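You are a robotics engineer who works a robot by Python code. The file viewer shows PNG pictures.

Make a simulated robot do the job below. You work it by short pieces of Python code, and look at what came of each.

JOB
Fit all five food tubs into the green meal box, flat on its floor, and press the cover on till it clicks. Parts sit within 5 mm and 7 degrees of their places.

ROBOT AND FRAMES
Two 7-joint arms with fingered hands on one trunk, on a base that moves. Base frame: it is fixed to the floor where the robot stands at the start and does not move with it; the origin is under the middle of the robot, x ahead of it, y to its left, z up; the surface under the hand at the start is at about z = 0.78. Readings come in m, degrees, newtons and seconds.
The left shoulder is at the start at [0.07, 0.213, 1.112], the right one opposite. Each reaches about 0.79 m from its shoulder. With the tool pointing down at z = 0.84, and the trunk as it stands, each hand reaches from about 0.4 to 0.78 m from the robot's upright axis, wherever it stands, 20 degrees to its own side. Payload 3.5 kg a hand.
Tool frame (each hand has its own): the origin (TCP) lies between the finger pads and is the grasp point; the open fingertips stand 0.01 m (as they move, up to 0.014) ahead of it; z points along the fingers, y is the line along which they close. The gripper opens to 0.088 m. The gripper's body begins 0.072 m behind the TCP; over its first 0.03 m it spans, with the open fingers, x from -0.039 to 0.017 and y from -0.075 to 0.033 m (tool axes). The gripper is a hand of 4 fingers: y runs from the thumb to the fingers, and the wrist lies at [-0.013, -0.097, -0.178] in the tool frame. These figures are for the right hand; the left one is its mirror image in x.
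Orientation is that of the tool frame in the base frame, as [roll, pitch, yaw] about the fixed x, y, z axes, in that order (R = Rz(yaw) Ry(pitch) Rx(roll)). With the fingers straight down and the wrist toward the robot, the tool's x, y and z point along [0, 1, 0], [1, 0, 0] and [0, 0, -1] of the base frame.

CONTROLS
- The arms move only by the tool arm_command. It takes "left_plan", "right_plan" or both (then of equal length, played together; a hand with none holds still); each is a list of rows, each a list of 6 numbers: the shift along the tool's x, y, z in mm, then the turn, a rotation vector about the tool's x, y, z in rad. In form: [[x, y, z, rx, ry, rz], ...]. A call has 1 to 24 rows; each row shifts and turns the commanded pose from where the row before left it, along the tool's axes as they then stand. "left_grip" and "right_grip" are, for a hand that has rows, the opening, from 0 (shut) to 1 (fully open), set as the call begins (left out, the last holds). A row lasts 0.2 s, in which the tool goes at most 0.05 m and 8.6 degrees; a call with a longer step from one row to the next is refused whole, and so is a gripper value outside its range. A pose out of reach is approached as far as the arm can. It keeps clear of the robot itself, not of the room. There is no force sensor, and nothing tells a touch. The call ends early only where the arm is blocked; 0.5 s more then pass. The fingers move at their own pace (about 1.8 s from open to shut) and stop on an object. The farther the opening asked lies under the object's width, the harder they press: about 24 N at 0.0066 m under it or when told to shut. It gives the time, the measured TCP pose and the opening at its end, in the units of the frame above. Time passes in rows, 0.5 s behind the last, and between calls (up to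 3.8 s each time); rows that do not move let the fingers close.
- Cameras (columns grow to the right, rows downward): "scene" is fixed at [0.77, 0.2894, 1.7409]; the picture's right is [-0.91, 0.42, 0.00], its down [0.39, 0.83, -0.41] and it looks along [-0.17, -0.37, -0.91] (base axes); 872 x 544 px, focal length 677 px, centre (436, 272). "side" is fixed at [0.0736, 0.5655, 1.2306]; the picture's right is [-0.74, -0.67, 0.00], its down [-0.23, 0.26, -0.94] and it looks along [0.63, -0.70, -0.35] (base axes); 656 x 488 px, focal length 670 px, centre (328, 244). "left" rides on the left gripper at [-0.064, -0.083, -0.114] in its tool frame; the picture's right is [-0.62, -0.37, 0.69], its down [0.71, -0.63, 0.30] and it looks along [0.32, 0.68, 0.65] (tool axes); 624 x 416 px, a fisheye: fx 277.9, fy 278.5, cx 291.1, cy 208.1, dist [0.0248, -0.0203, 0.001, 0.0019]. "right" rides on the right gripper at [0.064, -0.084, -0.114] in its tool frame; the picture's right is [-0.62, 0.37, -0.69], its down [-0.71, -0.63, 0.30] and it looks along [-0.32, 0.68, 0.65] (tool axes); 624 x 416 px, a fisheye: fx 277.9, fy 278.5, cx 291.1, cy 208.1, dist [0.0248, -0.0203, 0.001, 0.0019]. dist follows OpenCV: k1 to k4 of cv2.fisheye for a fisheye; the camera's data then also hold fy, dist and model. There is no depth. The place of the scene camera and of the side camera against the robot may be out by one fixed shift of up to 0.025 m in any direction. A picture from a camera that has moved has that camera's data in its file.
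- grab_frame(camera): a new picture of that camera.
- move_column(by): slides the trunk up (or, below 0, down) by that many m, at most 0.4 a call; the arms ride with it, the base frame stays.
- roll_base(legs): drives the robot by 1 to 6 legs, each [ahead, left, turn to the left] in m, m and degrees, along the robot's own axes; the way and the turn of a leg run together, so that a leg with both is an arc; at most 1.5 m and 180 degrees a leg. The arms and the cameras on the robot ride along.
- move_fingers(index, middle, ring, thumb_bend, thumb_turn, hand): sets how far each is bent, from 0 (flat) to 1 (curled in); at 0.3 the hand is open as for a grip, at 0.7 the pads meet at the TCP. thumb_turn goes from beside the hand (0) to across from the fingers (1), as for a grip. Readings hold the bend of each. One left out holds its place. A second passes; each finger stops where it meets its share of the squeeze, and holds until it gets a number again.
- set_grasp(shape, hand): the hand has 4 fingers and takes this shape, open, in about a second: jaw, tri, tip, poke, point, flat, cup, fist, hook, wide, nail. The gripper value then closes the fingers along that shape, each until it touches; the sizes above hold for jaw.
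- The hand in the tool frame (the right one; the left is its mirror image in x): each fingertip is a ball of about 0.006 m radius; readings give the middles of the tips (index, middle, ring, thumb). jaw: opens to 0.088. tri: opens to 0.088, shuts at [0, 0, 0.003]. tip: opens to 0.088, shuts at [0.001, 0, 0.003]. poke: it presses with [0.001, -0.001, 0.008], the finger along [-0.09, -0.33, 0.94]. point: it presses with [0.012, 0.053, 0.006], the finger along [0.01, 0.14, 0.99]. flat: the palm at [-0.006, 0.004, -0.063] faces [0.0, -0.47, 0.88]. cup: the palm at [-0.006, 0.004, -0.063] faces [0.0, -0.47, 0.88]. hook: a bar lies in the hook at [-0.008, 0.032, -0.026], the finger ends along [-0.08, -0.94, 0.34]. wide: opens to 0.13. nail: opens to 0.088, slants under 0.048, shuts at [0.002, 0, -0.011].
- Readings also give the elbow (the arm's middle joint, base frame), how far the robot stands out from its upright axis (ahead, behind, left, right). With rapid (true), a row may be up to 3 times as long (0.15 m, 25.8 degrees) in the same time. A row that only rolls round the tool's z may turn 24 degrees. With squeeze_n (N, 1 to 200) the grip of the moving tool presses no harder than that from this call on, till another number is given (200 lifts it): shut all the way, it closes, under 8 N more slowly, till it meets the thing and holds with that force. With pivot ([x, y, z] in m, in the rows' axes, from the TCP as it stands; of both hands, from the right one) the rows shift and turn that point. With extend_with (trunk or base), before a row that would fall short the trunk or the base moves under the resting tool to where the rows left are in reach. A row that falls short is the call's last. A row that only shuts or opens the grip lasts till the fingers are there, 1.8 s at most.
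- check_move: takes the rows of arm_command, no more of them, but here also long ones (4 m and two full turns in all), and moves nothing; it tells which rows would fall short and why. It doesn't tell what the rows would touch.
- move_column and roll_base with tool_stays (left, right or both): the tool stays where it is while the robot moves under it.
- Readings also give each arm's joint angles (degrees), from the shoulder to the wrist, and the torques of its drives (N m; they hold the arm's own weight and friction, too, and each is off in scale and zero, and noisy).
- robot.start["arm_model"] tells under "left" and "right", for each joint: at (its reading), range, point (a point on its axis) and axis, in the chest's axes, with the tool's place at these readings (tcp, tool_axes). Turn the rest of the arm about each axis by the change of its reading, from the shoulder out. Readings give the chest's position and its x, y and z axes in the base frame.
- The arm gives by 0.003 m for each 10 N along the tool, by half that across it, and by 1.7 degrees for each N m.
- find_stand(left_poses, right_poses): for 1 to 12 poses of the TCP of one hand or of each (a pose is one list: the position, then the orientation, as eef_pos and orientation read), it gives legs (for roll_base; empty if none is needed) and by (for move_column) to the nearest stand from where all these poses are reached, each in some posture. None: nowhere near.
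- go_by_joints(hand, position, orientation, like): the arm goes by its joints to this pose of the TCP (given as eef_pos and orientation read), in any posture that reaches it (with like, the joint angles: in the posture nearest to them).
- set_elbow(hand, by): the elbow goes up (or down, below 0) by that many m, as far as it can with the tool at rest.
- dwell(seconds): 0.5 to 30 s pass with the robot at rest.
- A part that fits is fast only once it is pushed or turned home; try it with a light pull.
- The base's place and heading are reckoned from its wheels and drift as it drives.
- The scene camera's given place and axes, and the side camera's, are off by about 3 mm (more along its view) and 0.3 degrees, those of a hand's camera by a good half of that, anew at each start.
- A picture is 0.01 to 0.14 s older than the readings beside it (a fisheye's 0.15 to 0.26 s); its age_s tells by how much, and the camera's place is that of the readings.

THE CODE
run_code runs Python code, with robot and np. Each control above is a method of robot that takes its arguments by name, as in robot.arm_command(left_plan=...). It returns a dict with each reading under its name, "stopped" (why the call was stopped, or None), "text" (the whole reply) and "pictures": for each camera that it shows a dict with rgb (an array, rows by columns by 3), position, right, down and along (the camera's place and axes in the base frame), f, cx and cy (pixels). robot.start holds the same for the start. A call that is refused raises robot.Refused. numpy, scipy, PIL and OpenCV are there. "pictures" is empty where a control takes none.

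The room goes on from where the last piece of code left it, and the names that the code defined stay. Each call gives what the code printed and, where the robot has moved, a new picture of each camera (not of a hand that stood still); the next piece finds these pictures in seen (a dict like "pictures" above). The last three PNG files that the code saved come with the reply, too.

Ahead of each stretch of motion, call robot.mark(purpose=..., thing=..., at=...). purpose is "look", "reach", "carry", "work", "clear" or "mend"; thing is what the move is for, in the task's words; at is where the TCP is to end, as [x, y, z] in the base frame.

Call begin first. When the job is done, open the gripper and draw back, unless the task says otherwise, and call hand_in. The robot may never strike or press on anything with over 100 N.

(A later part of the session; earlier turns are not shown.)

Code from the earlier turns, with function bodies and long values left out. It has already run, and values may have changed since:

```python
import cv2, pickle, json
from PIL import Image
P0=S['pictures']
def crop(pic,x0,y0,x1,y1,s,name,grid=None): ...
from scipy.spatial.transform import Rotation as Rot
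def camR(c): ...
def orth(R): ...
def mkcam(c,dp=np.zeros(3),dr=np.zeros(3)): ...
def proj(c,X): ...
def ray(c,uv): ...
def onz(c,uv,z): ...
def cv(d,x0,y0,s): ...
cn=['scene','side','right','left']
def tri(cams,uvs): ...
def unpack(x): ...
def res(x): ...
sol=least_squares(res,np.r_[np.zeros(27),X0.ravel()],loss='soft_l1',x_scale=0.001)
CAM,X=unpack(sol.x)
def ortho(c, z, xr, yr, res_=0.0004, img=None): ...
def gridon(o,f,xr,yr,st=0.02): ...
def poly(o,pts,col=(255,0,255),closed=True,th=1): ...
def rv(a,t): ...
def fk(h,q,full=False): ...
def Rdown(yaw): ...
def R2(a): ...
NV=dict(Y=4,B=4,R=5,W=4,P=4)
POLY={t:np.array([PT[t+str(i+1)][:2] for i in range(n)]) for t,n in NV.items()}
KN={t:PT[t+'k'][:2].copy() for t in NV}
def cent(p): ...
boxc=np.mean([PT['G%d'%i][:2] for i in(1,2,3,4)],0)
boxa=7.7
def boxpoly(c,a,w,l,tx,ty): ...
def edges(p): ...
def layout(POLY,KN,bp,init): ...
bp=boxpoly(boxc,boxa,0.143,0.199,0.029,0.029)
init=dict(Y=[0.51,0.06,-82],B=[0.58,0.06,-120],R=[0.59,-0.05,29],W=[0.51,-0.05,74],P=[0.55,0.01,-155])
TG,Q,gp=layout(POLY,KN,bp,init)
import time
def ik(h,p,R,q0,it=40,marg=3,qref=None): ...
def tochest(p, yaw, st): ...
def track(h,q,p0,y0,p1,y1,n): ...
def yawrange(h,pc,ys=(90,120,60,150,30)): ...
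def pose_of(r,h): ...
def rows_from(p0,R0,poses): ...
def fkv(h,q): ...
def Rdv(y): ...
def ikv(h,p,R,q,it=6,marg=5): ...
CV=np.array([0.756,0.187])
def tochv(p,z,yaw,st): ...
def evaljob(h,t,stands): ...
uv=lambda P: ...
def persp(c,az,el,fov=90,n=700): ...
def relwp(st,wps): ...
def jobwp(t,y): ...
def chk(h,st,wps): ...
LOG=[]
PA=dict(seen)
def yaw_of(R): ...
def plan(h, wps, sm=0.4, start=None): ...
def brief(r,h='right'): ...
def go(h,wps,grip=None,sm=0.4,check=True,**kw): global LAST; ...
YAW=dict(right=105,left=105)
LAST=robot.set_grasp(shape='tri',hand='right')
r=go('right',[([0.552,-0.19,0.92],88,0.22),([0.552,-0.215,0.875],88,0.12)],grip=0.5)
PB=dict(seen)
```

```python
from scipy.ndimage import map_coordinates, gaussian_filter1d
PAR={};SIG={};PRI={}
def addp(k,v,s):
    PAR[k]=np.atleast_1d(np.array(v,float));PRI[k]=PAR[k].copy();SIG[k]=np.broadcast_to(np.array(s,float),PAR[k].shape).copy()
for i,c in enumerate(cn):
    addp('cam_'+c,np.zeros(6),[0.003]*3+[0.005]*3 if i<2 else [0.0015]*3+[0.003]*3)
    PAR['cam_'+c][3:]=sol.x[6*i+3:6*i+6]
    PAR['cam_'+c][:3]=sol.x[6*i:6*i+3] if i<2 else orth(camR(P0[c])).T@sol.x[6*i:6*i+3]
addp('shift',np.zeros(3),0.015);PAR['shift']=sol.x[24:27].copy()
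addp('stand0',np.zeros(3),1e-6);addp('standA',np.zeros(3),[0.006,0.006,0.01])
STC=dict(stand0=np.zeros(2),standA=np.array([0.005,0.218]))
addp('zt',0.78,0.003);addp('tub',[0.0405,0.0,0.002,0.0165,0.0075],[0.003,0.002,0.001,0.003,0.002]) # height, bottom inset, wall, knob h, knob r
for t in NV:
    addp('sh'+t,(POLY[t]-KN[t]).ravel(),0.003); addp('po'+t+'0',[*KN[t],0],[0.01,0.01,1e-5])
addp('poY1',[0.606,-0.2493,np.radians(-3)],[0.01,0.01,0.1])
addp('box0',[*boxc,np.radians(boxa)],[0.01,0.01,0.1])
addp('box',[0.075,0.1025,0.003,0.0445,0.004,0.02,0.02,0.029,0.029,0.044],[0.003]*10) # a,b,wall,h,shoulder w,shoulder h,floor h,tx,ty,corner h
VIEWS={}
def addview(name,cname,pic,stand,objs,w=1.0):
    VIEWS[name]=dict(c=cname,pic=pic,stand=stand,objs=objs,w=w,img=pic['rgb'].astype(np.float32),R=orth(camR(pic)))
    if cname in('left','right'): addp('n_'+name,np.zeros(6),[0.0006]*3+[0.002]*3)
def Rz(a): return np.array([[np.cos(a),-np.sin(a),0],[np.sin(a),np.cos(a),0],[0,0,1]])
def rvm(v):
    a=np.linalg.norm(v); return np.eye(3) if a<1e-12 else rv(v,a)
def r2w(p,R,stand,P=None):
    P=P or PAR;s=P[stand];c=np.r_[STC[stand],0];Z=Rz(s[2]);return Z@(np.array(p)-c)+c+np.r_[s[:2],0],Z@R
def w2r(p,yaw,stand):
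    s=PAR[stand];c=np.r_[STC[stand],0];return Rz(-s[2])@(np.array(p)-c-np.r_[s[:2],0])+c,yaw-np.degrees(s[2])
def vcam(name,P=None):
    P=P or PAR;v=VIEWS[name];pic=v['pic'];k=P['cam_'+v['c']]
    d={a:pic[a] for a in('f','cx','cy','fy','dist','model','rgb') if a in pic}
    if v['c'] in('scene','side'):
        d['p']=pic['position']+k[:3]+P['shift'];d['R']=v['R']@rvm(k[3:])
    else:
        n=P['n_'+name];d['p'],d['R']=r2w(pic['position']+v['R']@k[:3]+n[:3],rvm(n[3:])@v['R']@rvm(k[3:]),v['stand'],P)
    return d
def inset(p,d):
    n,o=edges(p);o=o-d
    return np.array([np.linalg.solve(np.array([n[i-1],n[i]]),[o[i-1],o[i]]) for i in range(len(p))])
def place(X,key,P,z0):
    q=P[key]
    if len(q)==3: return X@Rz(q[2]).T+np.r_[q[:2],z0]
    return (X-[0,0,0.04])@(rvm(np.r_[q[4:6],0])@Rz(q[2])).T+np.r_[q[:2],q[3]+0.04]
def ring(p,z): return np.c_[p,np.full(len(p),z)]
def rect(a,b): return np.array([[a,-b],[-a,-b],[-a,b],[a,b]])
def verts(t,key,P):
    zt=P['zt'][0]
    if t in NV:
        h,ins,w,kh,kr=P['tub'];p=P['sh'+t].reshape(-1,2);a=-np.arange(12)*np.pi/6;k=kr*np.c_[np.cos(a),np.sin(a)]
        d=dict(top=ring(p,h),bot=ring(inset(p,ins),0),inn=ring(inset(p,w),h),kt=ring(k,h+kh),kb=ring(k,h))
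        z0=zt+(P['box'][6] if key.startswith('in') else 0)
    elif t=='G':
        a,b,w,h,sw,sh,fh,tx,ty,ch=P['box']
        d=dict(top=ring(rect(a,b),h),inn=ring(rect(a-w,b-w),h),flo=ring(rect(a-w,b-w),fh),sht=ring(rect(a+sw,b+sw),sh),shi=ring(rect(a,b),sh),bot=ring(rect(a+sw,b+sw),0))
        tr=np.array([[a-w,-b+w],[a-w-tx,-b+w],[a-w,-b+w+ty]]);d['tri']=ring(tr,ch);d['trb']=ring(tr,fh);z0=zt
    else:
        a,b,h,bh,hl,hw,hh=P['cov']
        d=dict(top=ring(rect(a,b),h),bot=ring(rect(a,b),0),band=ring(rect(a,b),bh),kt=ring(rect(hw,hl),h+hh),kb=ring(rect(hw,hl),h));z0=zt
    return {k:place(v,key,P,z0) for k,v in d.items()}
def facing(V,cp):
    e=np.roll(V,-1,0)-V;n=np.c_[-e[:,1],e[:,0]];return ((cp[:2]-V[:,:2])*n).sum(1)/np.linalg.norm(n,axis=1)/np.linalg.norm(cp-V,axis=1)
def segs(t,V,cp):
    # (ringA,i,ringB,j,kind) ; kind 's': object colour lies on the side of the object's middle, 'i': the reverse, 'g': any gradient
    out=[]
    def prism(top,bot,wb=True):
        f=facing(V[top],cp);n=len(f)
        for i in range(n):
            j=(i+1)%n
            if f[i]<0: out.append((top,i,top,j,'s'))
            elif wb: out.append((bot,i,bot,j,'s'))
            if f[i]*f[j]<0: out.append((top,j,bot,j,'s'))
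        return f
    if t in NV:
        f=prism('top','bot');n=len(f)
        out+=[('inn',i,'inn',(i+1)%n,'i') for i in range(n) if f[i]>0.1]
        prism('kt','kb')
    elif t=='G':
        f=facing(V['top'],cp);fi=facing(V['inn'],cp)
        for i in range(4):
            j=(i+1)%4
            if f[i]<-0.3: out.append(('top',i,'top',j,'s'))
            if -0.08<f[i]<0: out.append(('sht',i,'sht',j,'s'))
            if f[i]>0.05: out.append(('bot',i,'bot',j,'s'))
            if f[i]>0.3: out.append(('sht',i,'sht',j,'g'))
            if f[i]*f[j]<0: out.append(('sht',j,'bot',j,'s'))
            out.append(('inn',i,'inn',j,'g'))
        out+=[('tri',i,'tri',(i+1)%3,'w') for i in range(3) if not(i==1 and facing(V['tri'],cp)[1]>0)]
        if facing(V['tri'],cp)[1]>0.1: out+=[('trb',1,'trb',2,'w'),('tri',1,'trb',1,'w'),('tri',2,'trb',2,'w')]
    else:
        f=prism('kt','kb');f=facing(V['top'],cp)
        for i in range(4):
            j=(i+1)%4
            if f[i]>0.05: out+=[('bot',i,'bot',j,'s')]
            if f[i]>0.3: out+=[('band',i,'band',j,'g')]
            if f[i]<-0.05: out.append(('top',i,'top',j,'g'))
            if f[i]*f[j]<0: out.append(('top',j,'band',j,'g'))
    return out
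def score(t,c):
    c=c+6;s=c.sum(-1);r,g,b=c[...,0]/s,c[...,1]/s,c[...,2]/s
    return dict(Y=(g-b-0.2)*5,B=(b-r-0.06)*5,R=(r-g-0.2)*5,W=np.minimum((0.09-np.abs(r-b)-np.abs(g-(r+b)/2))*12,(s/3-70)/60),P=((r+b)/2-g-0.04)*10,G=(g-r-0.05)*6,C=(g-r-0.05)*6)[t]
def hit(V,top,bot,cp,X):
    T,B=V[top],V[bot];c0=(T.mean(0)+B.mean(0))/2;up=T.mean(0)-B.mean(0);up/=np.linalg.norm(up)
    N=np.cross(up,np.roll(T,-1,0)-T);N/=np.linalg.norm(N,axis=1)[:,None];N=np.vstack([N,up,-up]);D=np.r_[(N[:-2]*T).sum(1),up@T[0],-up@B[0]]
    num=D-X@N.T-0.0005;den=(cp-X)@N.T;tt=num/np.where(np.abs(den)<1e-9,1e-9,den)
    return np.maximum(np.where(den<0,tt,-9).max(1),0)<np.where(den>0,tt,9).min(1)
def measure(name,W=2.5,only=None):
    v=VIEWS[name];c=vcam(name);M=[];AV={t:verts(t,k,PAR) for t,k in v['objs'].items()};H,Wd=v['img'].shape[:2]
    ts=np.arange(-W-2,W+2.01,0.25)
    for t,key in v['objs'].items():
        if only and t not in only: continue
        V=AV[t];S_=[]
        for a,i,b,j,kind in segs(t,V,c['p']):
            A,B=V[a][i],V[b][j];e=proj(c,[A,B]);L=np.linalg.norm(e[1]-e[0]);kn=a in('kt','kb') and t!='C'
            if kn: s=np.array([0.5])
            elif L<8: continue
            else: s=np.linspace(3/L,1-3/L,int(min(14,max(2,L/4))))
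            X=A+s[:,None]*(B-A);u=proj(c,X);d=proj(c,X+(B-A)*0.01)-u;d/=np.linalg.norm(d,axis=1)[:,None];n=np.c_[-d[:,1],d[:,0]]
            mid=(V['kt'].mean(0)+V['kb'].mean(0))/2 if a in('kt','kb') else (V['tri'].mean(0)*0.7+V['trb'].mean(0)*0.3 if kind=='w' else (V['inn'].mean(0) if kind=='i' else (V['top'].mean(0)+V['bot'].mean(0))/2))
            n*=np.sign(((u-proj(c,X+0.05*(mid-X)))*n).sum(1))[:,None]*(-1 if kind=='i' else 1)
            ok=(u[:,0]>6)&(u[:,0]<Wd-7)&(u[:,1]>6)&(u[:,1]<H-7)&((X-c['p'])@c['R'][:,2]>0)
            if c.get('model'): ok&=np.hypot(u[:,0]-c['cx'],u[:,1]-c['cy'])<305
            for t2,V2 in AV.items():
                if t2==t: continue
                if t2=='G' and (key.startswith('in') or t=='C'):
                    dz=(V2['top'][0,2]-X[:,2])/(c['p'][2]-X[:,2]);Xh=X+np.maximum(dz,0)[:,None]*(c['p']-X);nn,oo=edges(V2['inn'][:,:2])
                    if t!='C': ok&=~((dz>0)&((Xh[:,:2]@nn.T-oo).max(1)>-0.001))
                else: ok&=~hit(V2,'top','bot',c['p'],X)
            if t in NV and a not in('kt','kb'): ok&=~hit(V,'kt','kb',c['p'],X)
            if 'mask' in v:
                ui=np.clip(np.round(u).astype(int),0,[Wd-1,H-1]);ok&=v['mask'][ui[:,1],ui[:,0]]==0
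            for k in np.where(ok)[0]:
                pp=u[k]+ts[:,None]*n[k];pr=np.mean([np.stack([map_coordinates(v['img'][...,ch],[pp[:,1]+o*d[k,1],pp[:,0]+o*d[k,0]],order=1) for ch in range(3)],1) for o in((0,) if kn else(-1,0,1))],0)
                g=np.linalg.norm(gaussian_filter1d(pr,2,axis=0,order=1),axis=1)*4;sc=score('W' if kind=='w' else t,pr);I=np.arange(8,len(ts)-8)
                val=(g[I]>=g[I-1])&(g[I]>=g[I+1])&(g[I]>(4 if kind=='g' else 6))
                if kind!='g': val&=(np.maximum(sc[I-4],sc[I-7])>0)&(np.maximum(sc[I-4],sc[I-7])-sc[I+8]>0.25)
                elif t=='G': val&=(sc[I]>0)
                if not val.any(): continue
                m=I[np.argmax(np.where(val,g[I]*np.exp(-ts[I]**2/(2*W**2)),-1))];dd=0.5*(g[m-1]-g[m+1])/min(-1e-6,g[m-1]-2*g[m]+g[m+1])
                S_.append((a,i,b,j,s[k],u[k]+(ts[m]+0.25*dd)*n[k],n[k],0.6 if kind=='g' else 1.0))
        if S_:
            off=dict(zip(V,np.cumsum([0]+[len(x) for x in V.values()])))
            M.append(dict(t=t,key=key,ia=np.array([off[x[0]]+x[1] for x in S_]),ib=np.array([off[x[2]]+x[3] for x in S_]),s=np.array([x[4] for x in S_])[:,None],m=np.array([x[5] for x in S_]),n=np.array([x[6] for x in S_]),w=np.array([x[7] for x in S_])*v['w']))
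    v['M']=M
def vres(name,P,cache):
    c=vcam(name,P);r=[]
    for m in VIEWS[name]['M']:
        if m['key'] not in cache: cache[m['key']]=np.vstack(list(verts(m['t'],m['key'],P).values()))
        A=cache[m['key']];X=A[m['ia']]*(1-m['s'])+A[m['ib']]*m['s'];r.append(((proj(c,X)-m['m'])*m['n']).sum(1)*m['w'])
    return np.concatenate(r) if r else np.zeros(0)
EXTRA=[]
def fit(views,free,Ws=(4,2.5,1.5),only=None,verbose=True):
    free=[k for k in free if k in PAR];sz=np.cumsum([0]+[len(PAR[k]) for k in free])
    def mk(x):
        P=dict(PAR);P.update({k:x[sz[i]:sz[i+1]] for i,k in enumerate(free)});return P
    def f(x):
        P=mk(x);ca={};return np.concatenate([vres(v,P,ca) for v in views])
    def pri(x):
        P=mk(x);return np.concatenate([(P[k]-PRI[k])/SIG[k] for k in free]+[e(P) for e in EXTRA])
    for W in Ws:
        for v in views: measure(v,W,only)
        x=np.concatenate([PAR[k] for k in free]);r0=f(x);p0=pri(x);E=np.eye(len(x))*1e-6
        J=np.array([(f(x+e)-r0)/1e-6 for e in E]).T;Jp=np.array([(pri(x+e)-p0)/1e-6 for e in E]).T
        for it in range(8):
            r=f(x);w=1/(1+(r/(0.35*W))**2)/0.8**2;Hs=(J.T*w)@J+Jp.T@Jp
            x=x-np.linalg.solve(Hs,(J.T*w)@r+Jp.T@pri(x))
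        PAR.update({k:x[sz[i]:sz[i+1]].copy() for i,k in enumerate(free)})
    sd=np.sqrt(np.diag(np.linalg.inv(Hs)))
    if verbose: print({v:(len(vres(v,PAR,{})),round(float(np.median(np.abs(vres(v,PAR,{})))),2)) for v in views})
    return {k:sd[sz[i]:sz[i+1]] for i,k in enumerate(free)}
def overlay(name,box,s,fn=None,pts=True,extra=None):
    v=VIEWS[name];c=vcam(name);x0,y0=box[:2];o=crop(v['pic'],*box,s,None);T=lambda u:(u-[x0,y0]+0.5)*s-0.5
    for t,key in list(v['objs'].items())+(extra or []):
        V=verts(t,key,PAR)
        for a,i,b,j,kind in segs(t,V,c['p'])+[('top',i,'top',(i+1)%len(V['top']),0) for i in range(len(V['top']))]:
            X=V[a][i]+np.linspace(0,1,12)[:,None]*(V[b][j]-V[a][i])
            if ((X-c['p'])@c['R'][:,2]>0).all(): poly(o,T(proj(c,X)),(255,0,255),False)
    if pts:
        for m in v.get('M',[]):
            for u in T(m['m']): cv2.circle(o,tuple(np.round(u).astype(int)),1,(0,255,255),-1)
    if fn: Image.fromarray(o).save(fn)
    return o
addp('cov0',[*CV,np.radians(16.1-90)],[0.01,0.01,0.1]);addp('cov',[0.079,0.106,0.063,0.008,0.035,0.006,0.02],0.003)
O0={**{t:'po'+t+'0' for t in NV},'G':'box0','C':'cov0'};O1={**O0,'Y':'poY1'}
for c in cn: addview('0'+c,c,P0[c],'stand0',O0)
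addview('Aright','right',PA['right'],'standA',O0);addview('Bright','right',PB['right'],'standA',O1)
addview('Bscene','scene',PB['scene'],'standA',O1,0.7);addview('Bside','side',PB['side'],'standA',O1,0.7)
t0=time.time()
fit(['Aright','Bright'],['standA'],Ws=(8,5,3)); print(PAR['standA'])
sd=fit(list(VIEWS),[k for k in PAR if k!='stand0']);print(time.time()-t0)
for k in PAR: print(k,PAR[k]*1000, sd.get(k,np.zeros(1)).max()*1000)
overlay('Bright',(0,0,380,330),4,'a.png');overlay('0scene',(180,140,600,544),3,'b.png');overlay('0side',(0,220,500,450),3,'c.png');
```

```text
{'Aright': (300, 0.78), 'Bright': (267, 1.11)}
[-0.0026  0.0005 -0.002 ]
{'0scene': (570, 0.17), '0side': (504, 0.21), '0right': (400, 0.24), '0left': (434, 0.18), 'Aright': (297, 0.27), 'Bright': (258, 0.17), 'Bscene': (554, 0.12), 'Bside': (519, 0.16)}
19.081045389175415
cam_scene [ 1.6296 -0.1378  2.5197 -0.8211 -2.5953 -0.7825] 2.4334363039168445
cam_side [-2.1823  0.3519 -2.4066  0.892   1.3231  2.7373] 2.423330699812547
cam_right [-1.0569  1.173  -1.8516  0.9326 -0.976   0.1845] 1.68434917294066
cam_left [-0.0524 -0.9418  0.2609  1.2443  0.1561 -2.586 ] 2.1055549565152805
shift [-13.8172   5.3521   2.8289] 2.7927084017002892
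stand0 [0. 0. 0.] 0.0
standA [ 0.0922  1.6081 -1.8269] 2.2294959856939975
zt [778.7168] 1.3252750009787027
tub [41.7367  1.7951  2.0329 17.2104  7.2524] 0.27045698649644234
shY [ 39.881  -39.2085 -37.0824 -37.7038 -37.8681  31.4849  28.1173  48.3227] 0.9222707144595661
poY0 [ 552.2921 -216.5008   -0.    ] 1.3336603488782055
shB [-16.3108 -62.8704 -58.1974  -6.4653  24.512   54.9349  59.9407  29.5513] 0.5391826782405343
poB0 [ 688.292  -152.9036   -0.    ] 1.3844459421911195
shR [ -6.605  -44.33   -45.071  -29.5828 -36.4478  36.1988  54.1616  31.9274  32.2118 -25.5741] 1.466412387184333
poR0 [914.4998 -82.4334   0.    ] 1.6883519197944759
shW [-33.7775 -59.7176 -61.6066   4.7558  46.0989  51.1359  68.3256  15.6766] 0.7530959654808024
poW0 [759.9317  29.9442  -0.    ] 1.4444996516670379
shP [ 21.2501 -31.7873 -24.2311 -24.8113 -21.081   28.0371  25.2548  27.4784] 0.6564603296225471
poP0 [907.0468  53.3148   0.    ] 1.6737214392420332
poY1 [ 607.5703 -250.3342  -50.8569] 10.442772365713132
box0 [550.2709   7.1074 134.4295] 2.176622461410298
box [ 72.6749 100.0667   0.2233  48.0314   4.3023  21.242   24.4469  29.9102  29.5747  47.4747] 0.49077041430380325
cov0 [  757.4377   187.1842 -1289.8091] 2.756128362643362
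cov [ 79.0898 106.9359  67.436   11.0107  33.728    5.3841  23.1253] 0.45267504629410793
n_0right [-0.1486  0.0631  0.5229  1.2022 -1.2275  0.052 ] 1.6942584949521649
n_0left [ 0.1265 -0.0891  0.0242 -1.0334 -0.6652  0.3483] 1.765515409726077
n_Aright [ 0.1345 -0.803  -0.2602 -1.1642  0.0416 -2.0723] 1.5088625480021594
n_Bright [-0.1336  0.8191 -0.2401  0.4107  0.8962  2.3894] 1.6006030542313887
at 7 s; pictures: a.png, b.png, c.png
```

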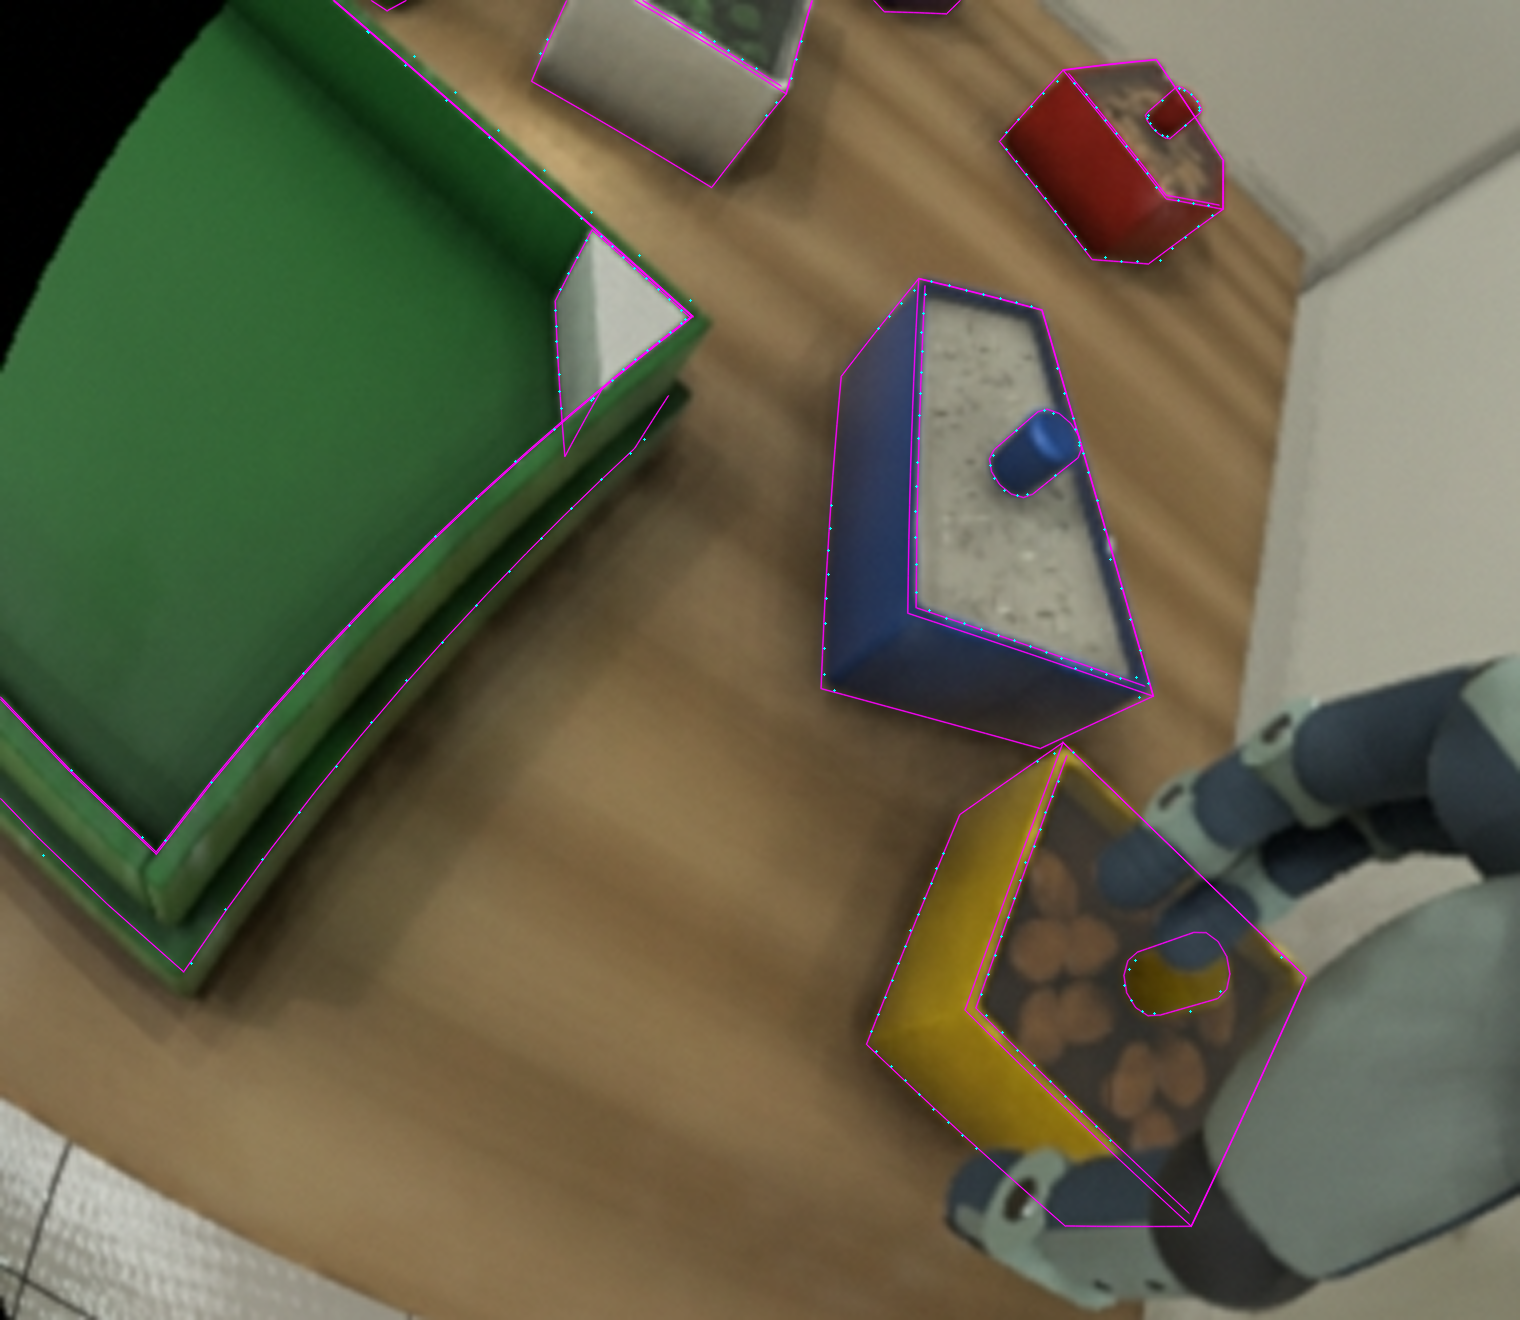

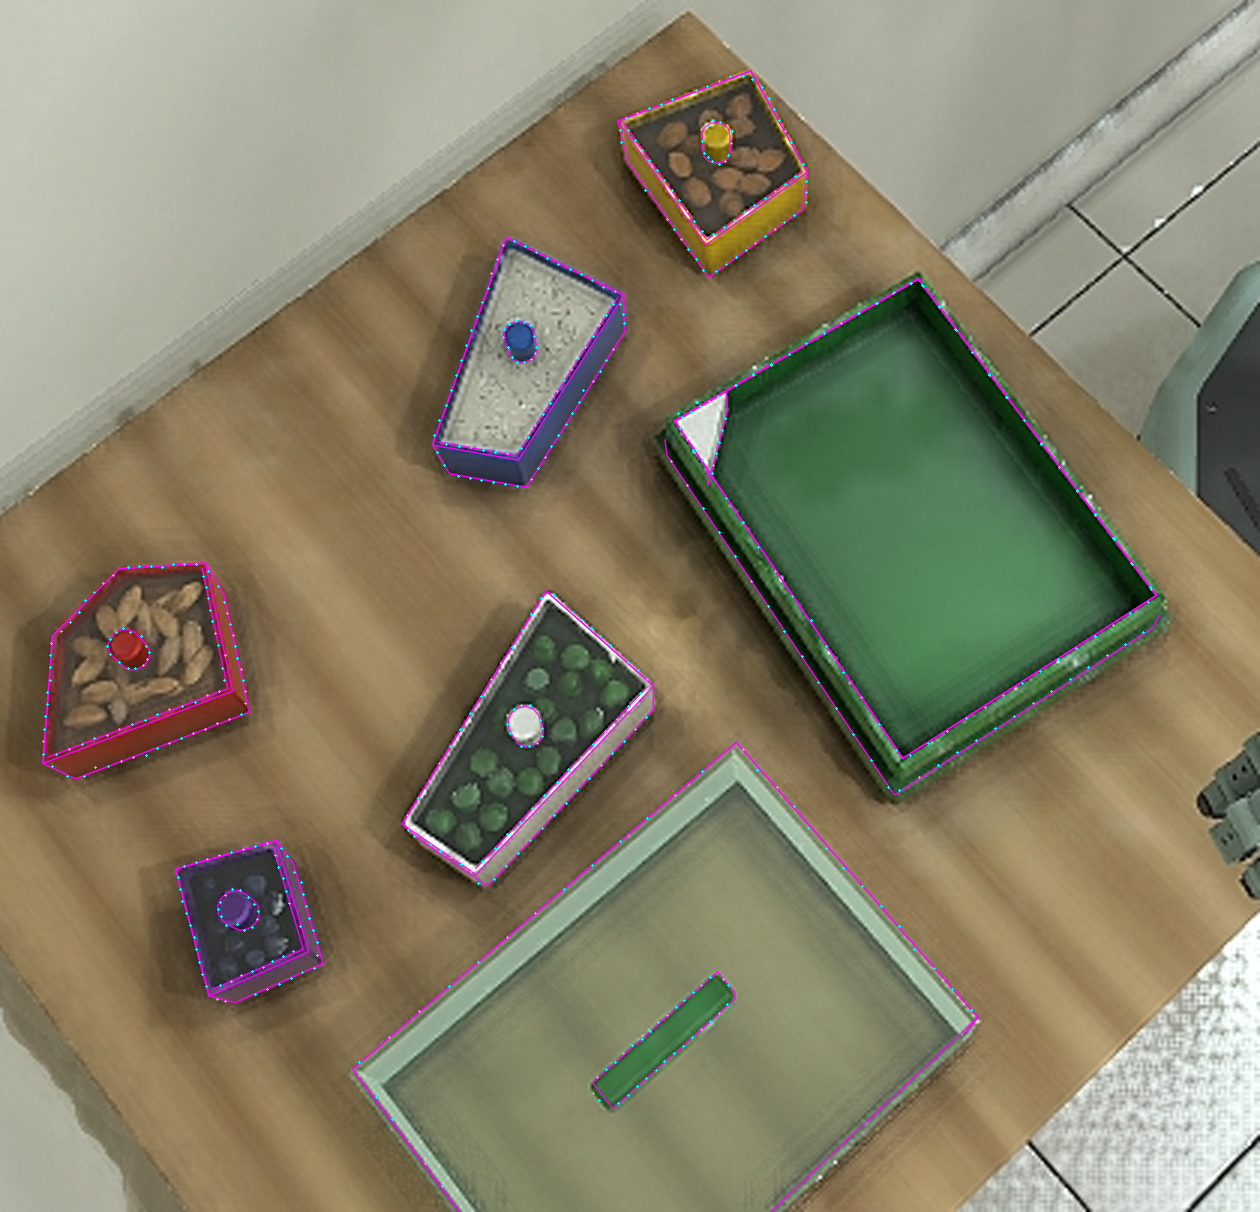

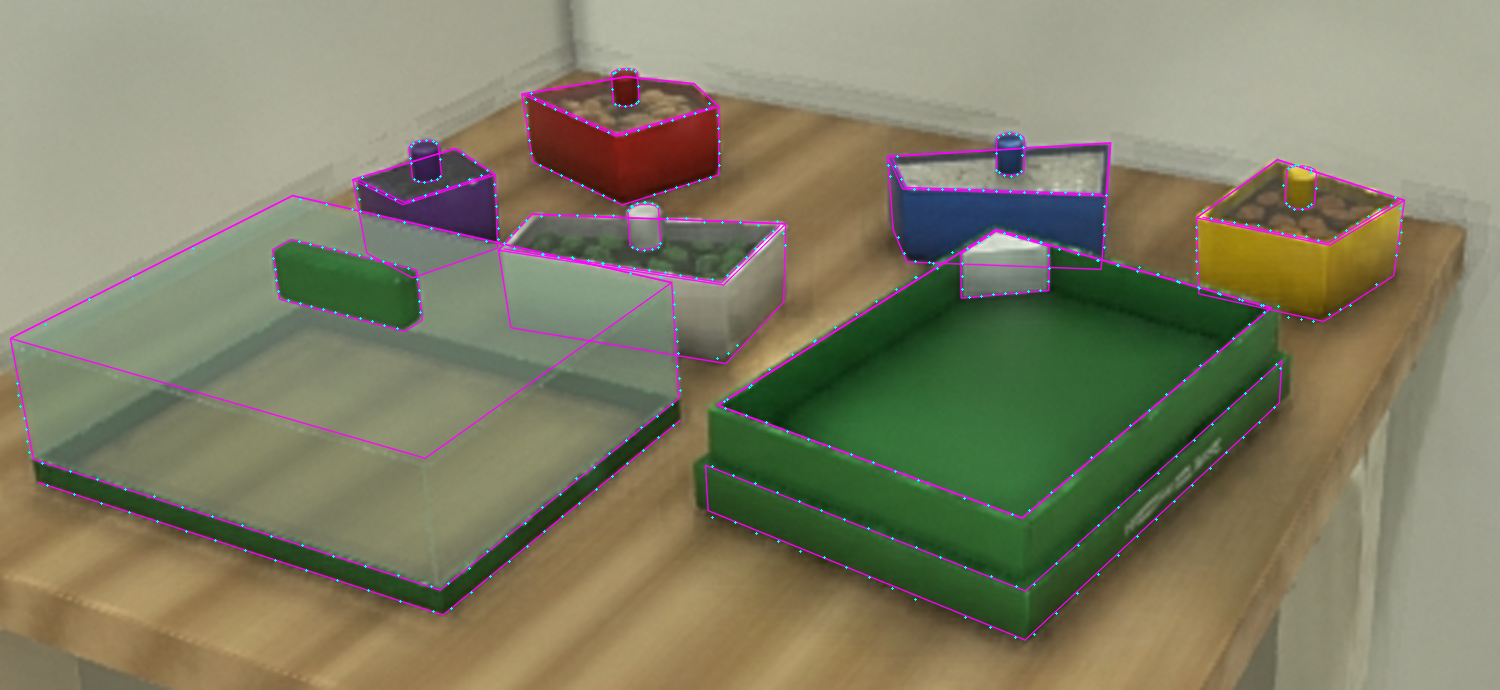

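```python
addp('box',[0.0757,0.1031,0.0032,0.0475,0.004,0.0215,0.0235,0.0297,0.0297,0.047],[0.001,0.001,0.0001,0.001,0.0005,0.001,0.001,0.001,0.001,0.001])
addp('cov',[0.0795,0.107,0.0645,0.010,0.034,0.0055,0.0245],[0.001,0.001,0.0002,0.001,0.001,0.001,0.001])
sd=fit(list(VIEWS),[k for k in PAR if k!='stand0'],Ws=(1.5,1.5,1.2))
for k in ['cam_right','standA','zt','tub','poY1','box0','box','cov0','cov','n_Bright']: print(k,PAR[k]*1000, sd.get(k,np.zeros(1)).max()*1000)
overlay('Bright',(0,0,200,270),4,'a.png');overlay('0scene',(390,220,580,420),5,'b.png');overlay('0side',(0,220,500,450),3,'c.png');
def relayout():
    global TG,Q,bp
    a,b,w,h,sw,sh,fh,tx,ty,ch=PAR['box'];k=PAR[BOXK]
    bp=boxpoly(k[:2],np.degrees(k[2]),2*(a-w),2*(b-w),tx,ty)
    TG,Q,gp=layout({t:PAR['sh'+t].reshape(-1,2) for t in NV},{t:np.zeros(2) for t in NV},bp,init);print(TG);print(gp[0]*1000,gp[1]*1000)
BOXK='box0';relayout()
for t in NV: print(t,cent(PAR['sh'+t].reshape(-1,2))[0]*1000)
```

```text
{'0scene': (571, 0.17), '0side': (503, 0.2), '0right': (391, 0.23), '0left': (405, 0.16), 'Aright': (279, 0.2), 'Bright': (247, 0.17), 'Bscene': (544, 0.11), 'Bside': (509, 0.16)}
cam_right [-1.1157  1.619  -1.5614  1.3509  0.5026  0.207 ] 1.6780272858264311
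standA [-0.4553  0.1833  0.3112] 2.2354468800871206
zt [779.74] 1.2731101785376056
tub [41.1733  1.3344  1.6926 17.2159  7.2632] 0.2809956831350342
poY1 [ 607.9632 -250.6944  -47.9153] 10.853294894355097
box0 [550.8022   6.7703 134.1666] 2.1732779374367683
box [ 75.6195 103.5372   3.2388  46.4837   4.5484  22.5863  23.405   30.0159  29.6989  46.4128] 0.4482631694681611
cov0 [  757.6381   187.0674 -1290.7766] 2.819417685801317
cov [ 79.9964 107.3418  64.5147  10.6719  33.5469   5.3183  25.3761] 0.39794527376271227
n_Bright [-0.0893  0.7832 -0.2317  0.3359 -0.0273  1.6971] 1.5774073530698594
{'Y': array([  0.5109,   0.0633, -82.091 ]), 'B': array([   0.5859,    0.0601, -118.7308]), 'R': array([ 0.5899, -0.0434, 28.5574]), 'W': array([ 0.5145, -0.0428, 74.5126]), 'P': array([   0.5511,    0.008 , -154.6455])}
[2.0127 1.9048 1.3486 2.0031 1.4333 1.6566 1.7627 1.3695 1.8893 1.5924 1.7616 1.593  1.742  1.4281 1.5509 1.5765] [1.3796 1.2325 1.8341 2.0168 1.5647 1.7213 1.8033 1.3972 1.4421 1.2639 1.2691 1.752  1.9676 1.3993 1.7363 1.8849 1.4876 1.131 ]
Y [-0.137  -0.5836]
B [-0.0554  0.0372]
R [-0.1801 -0.2203]
W [0.8802 0.1976]
P [ 0.5403 -0.5273]
at 7 s; pictures: a.png, b.png, c.png
```

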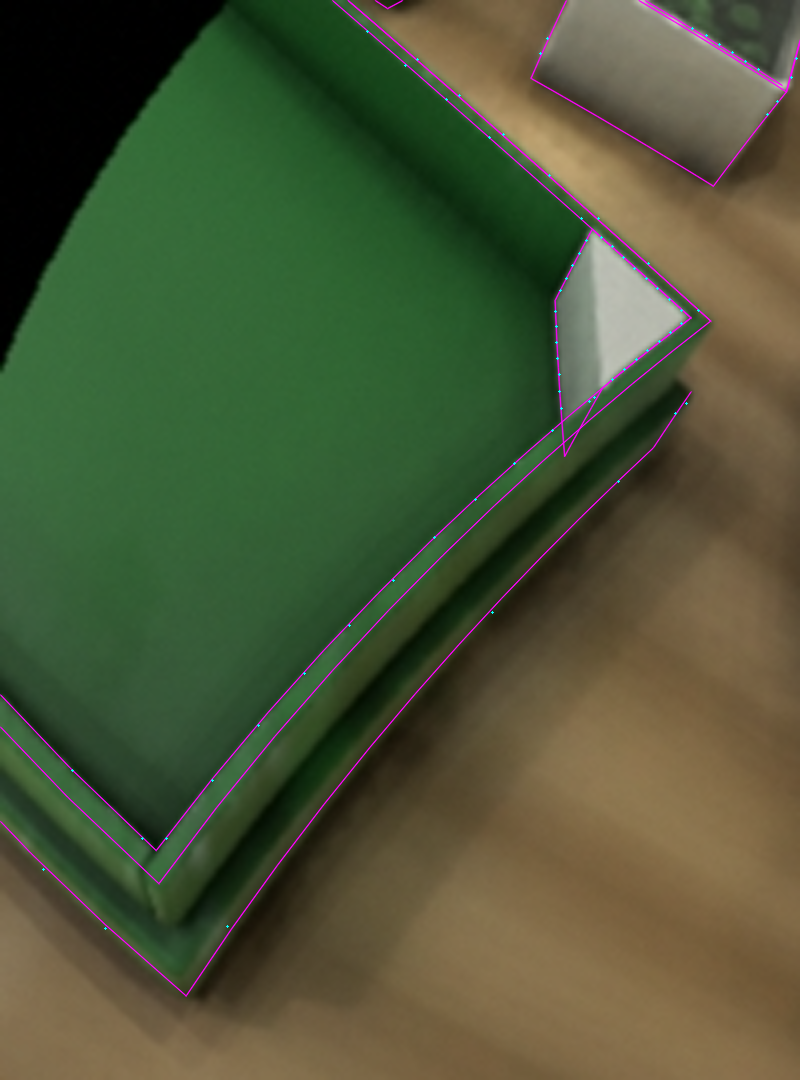

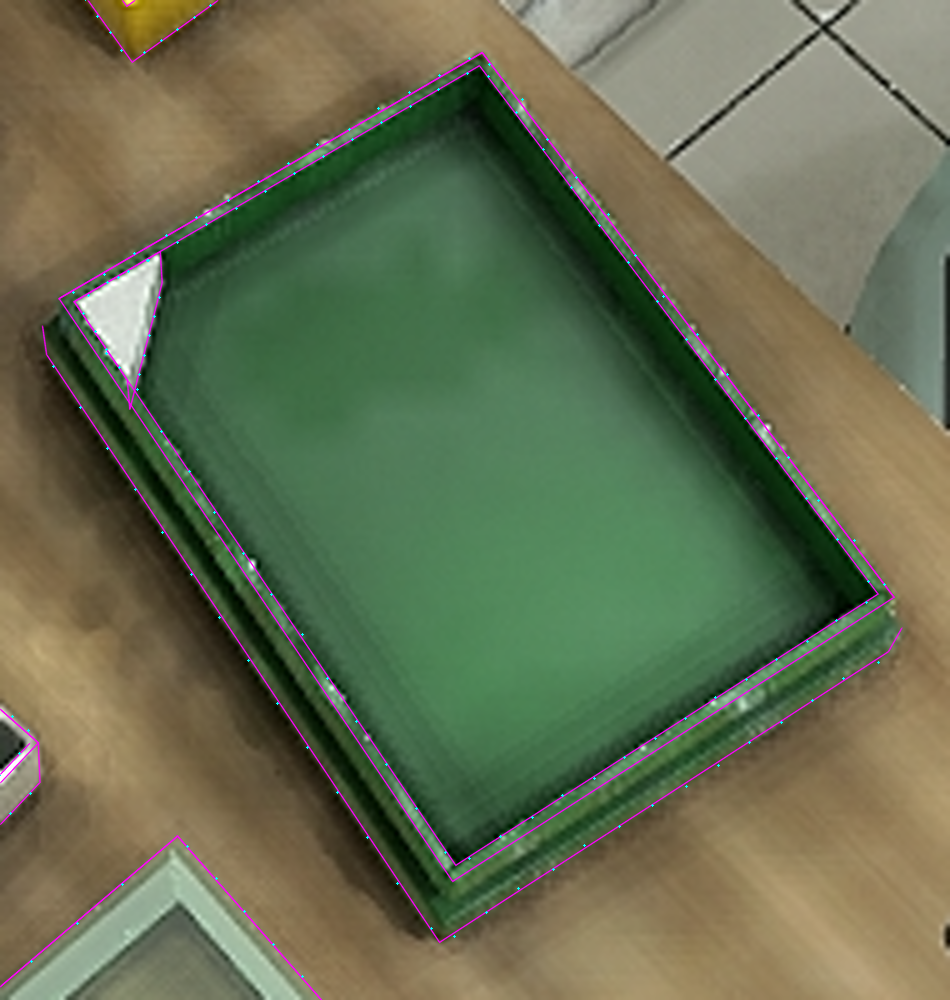

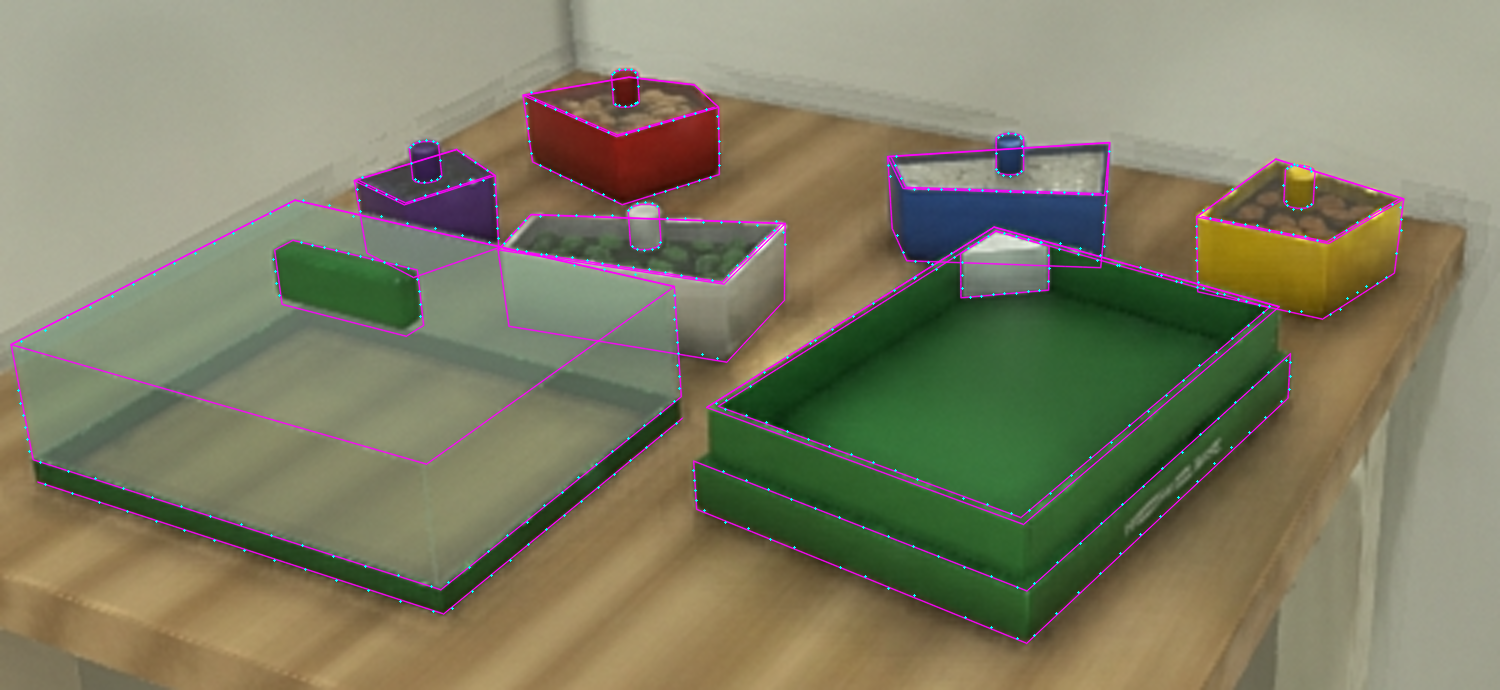

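```python
def tipsov(name,r,stand,half=30,s=8,h='right'):
    c=vcam(name);p,R=pose_of(r,h);p,R=r2w(p,R,stand);X=p+np.array(r[h+'_fingertips'])@R.T;u=proj(c,X);m=np.round(proj(c,p)[0]).astype(int)
    box=(max(0,m[0]-half),max(0,m[1]-half),max(0,m[0]-half)+2*half,max(0,m[1]-half)+2*half);o=crop(c['rgb'],*box,s,None)
    for x,uu in zip(X,u):
        rad=0.006/np.linalg.norm(x-c['p'])*c['f']*s;cv2.circle(o,tuple(np.round(((uu-box[:2]+.5)*s-.5)*16).astype(int)),int(rad*16),(255,0,255),1,cv2.LINE_AA,4)
    return o
Image.fromarray(np.hstack([tipsov('Bscene',LAST,'standA'),tipsov('Bside',LAST,'standA'),tipsov('Bright',LAST,'standA',80,3)])).save('a.png')
```

```text
at 7 s; pictures: a.png
```

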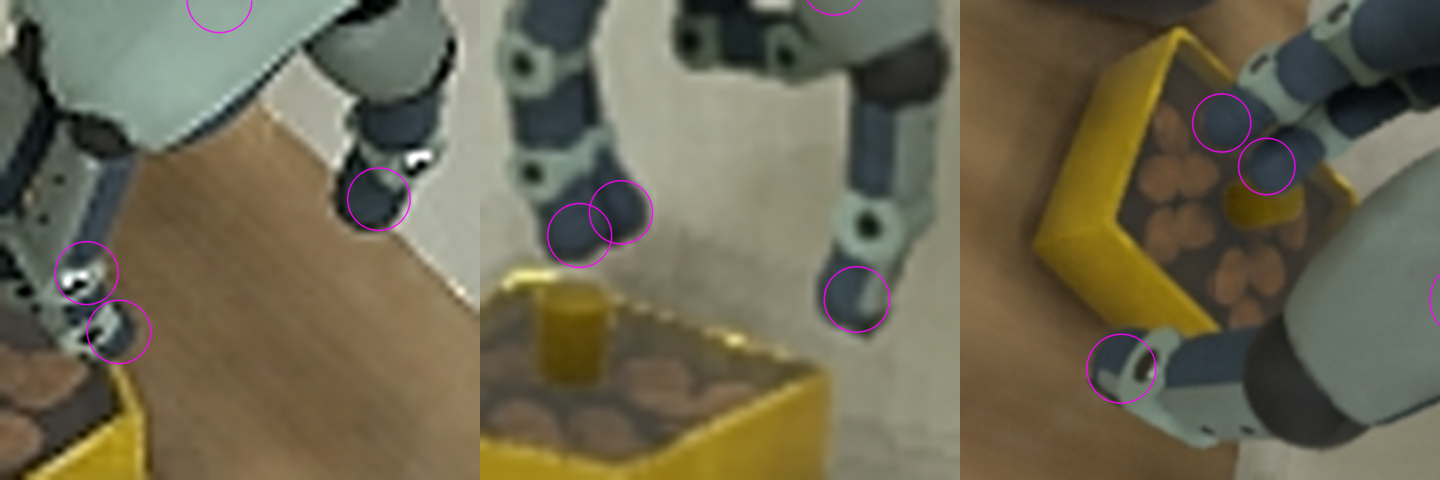

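```python
STAND='standA'
def W(p,yaw,v,wm=None,tilt=None):
    q,y=w2r(p,yaw,STAND); return (q,y,v,wm) if tilt is None else (q,y,v,wm,tilt)
def toolw(r=None,h='right'): return r2w(*pose_of(r or LAST,h),STAND)
ZG=0.8325
def gpt(k,yaw): return np.array(k[:2])-0.001*Rdown(yaw)[:2,1]
g=gpt(PAR['poY1'],88)
robot.mark(purpose='reach',thing='yellow food tub',at=[*map(float,g),ZG])
r=go('right',[W([*g,0.862],88,0.08),W([*g,ZG],88,0.05)],grip=0.42)
```

```text
t 9.4 stopped None pos [0.6075, -0.2516, 0.8345] [-179.8, 0.2, 88.0] w 0.0374 
 tips [[0.0072, 0.024, 0.0031], [-0.0065, 0.0236, 0.0023], [-0.0212, -0.0061, -0.0467], [0.0003, -0.025, 0.0015]] 
 q [132.9, 84.7, 32.1, 75.9, 39.6, -1.2, -80.2] tau [7.99, -8.97, 6.07, -0.37, -0.88, 0.06, 0.02] elbow [0.2491, -0.2374, 1.119] chest [0.0069, 0.2177, 1.1086]
at 9 s; pictures: scene, right, side
```

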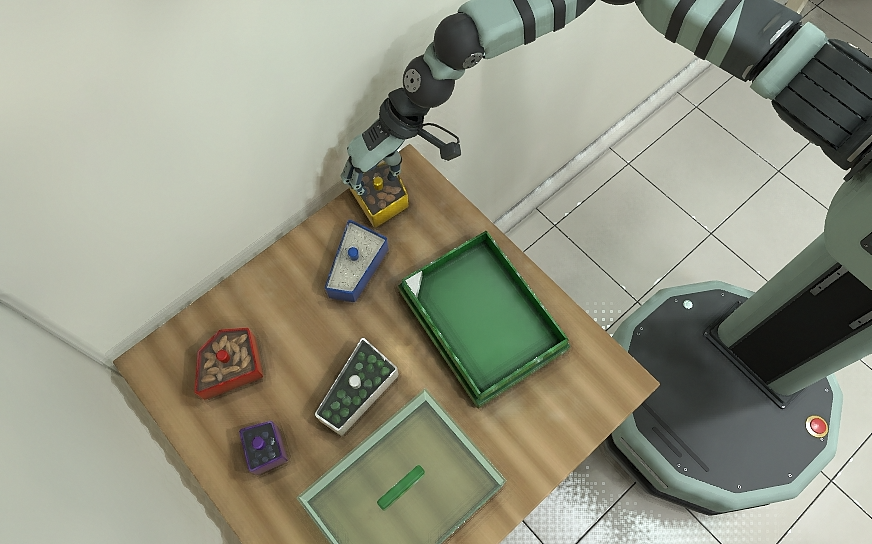

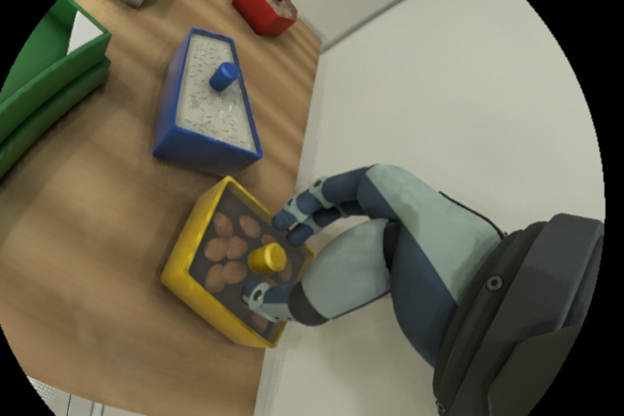

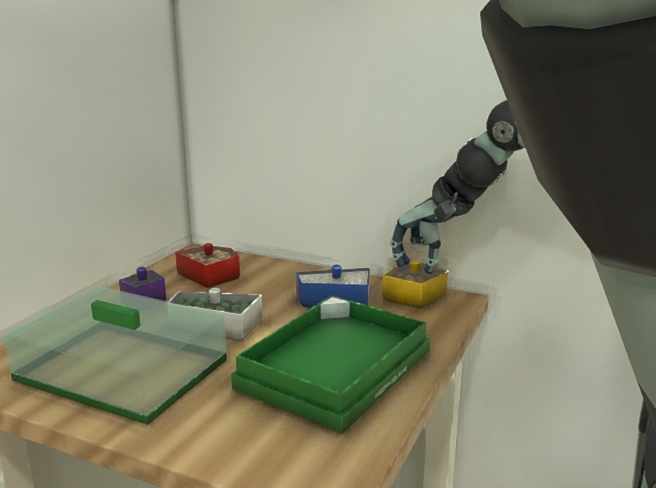

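```python
def snap(tag,objs,cams=('right','scene','side'),wf=0.7):
    for c in cams:
        addview(tag+c,c,seen[c],STAND,dict(objs),1.0 if c in('left','right') else wf); VIEWS[tag+c]['r']=LAST
    return [tag+c for c in cams]
def intool(view,key,h='right'):
    # knob top centre and tub yaw in the tool frame, via the hand camera
    v=VIEWS[view];n=PAR['n_'+view];c=vcam(view);k=PAR['cam_'+h]
    p,R=pose_of(v['r'],h);Rc=R.T@v['R'];pc=R.T@(v['pic']['position']-p)
    pc=pc+Rc@k[:3];Rc=Rc@rvm(k[3:]);Rt=c['R']@Rc.T;pt=c['p']-Rt@pc
    return pt,Rt
vs=snap('C',O1)
fit(['Cright'],['n_Cright'],Ws=(4,2.5,1.5));print(PAR['n_Cright']*1000)
pt,Rt=intool('Cright',0);V=verts('Y','poY1',PAR);print(pt,'knob top in tool',Rt.T@(V['kt'].mean(0)-pt),'knob base',Rt.T@(V['kb'].mean(0)-pt))
overlay('Cright',(140,140,340,360),4,'a.png')
Image.fromarray(np.hstack([tipsov('Cscene',LAST,'standA'),tipsov('Cside',LAST,'standA'),tipsov('Cright',LAST,'standA',60,4)])).save('b.png')
```

```text
{'Cright': (208, 0.28)}
[ 0.4024  0.2135  1.0969  1.3375 -1.4756  0.5836]
[ 0.6078 -0.2508  0.8356] knob top in tool [ 0.0001  0.0002 -0.0025] knob base [0.0002 0.0002 0.0147]
at 9 s; pictures: a.png, b.png
```

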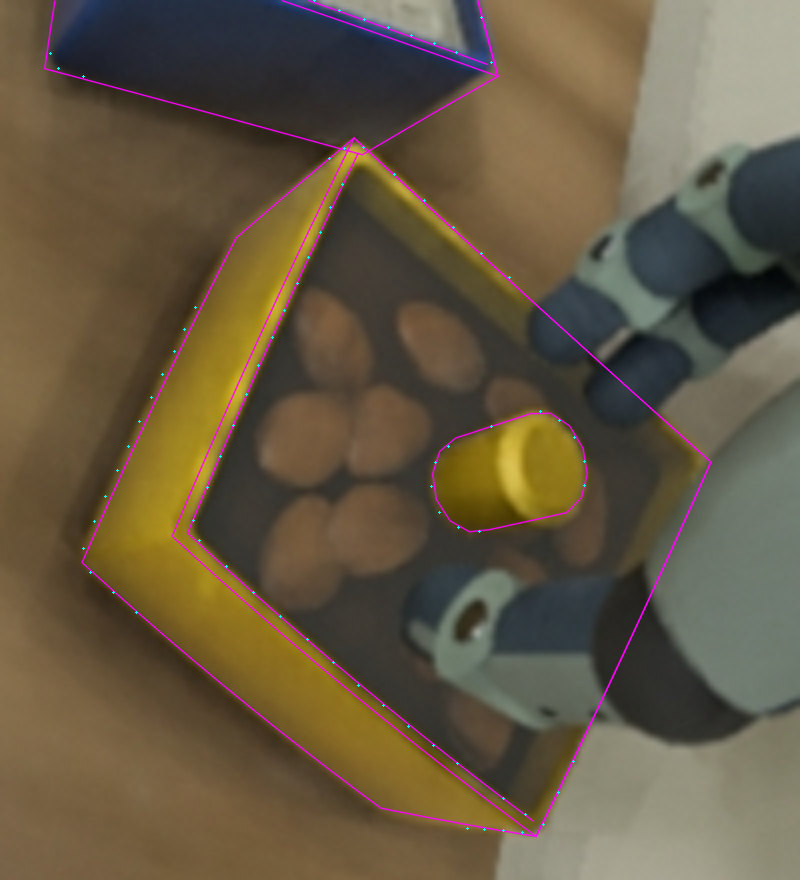

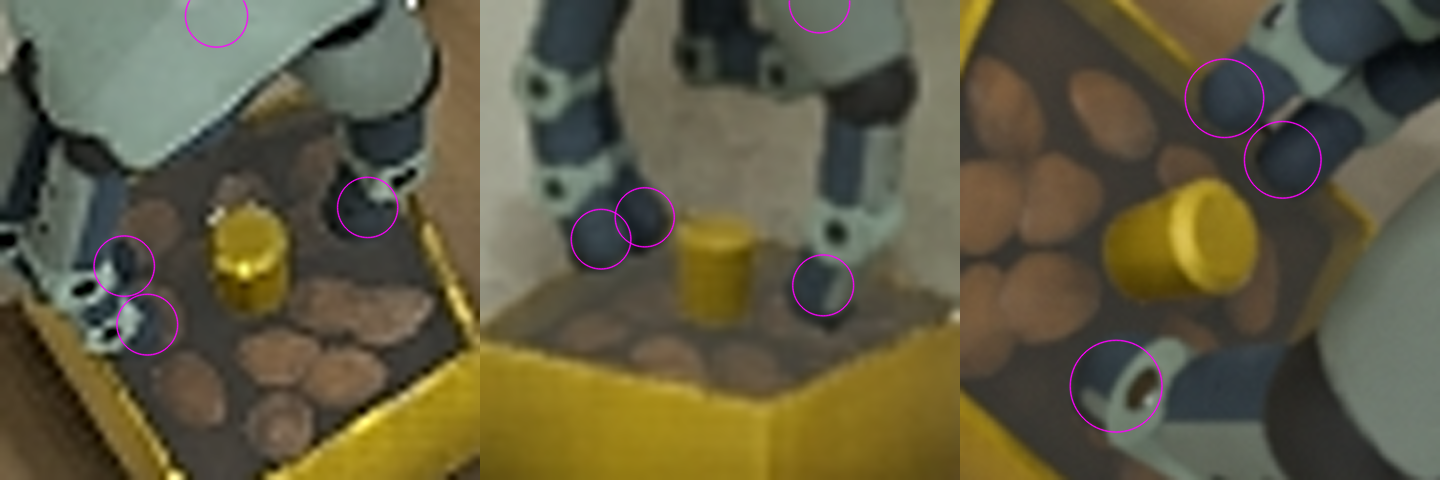

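```python
def raw(rows,h='right',**kw):
    global LAST
    LAST=robot.arm_command(**{h+'_plan':[[float(x) for x in r] for r in rows]},**kw);LOG.append(LAST);brief(LAST,h);return LAST
Z6=[0]*6
r=raw([[0,0,2.7,0,0,0],Z6,Z6,Z6,Z6],right_grip=0.0)
```

```text
t 10.9 stopped None pos [0.6098, -0.2524, 0.8328] [-179.8, 0.2, 87.8] w 0.0065 
 tips [[0.0083, 0.0077, 0.0044], [-0.0064, 0.0054, 0.0034], [-0.0212, -0.0061, -0.0467], [0.0005, -0.0159, 0.0033]] 
 q [132.1, 84.2, 31.9, 75.4, 38.6, -1.8, -79.7] tau [5.52, -8.97, 4.56, -0.48, -0.31, -0.19, -0.02] elbow [0.2495, -0.236, 1.1215] chest [0.0065, 0.218, 1.1087]
at 11 s; pictures: scene, right, side
```

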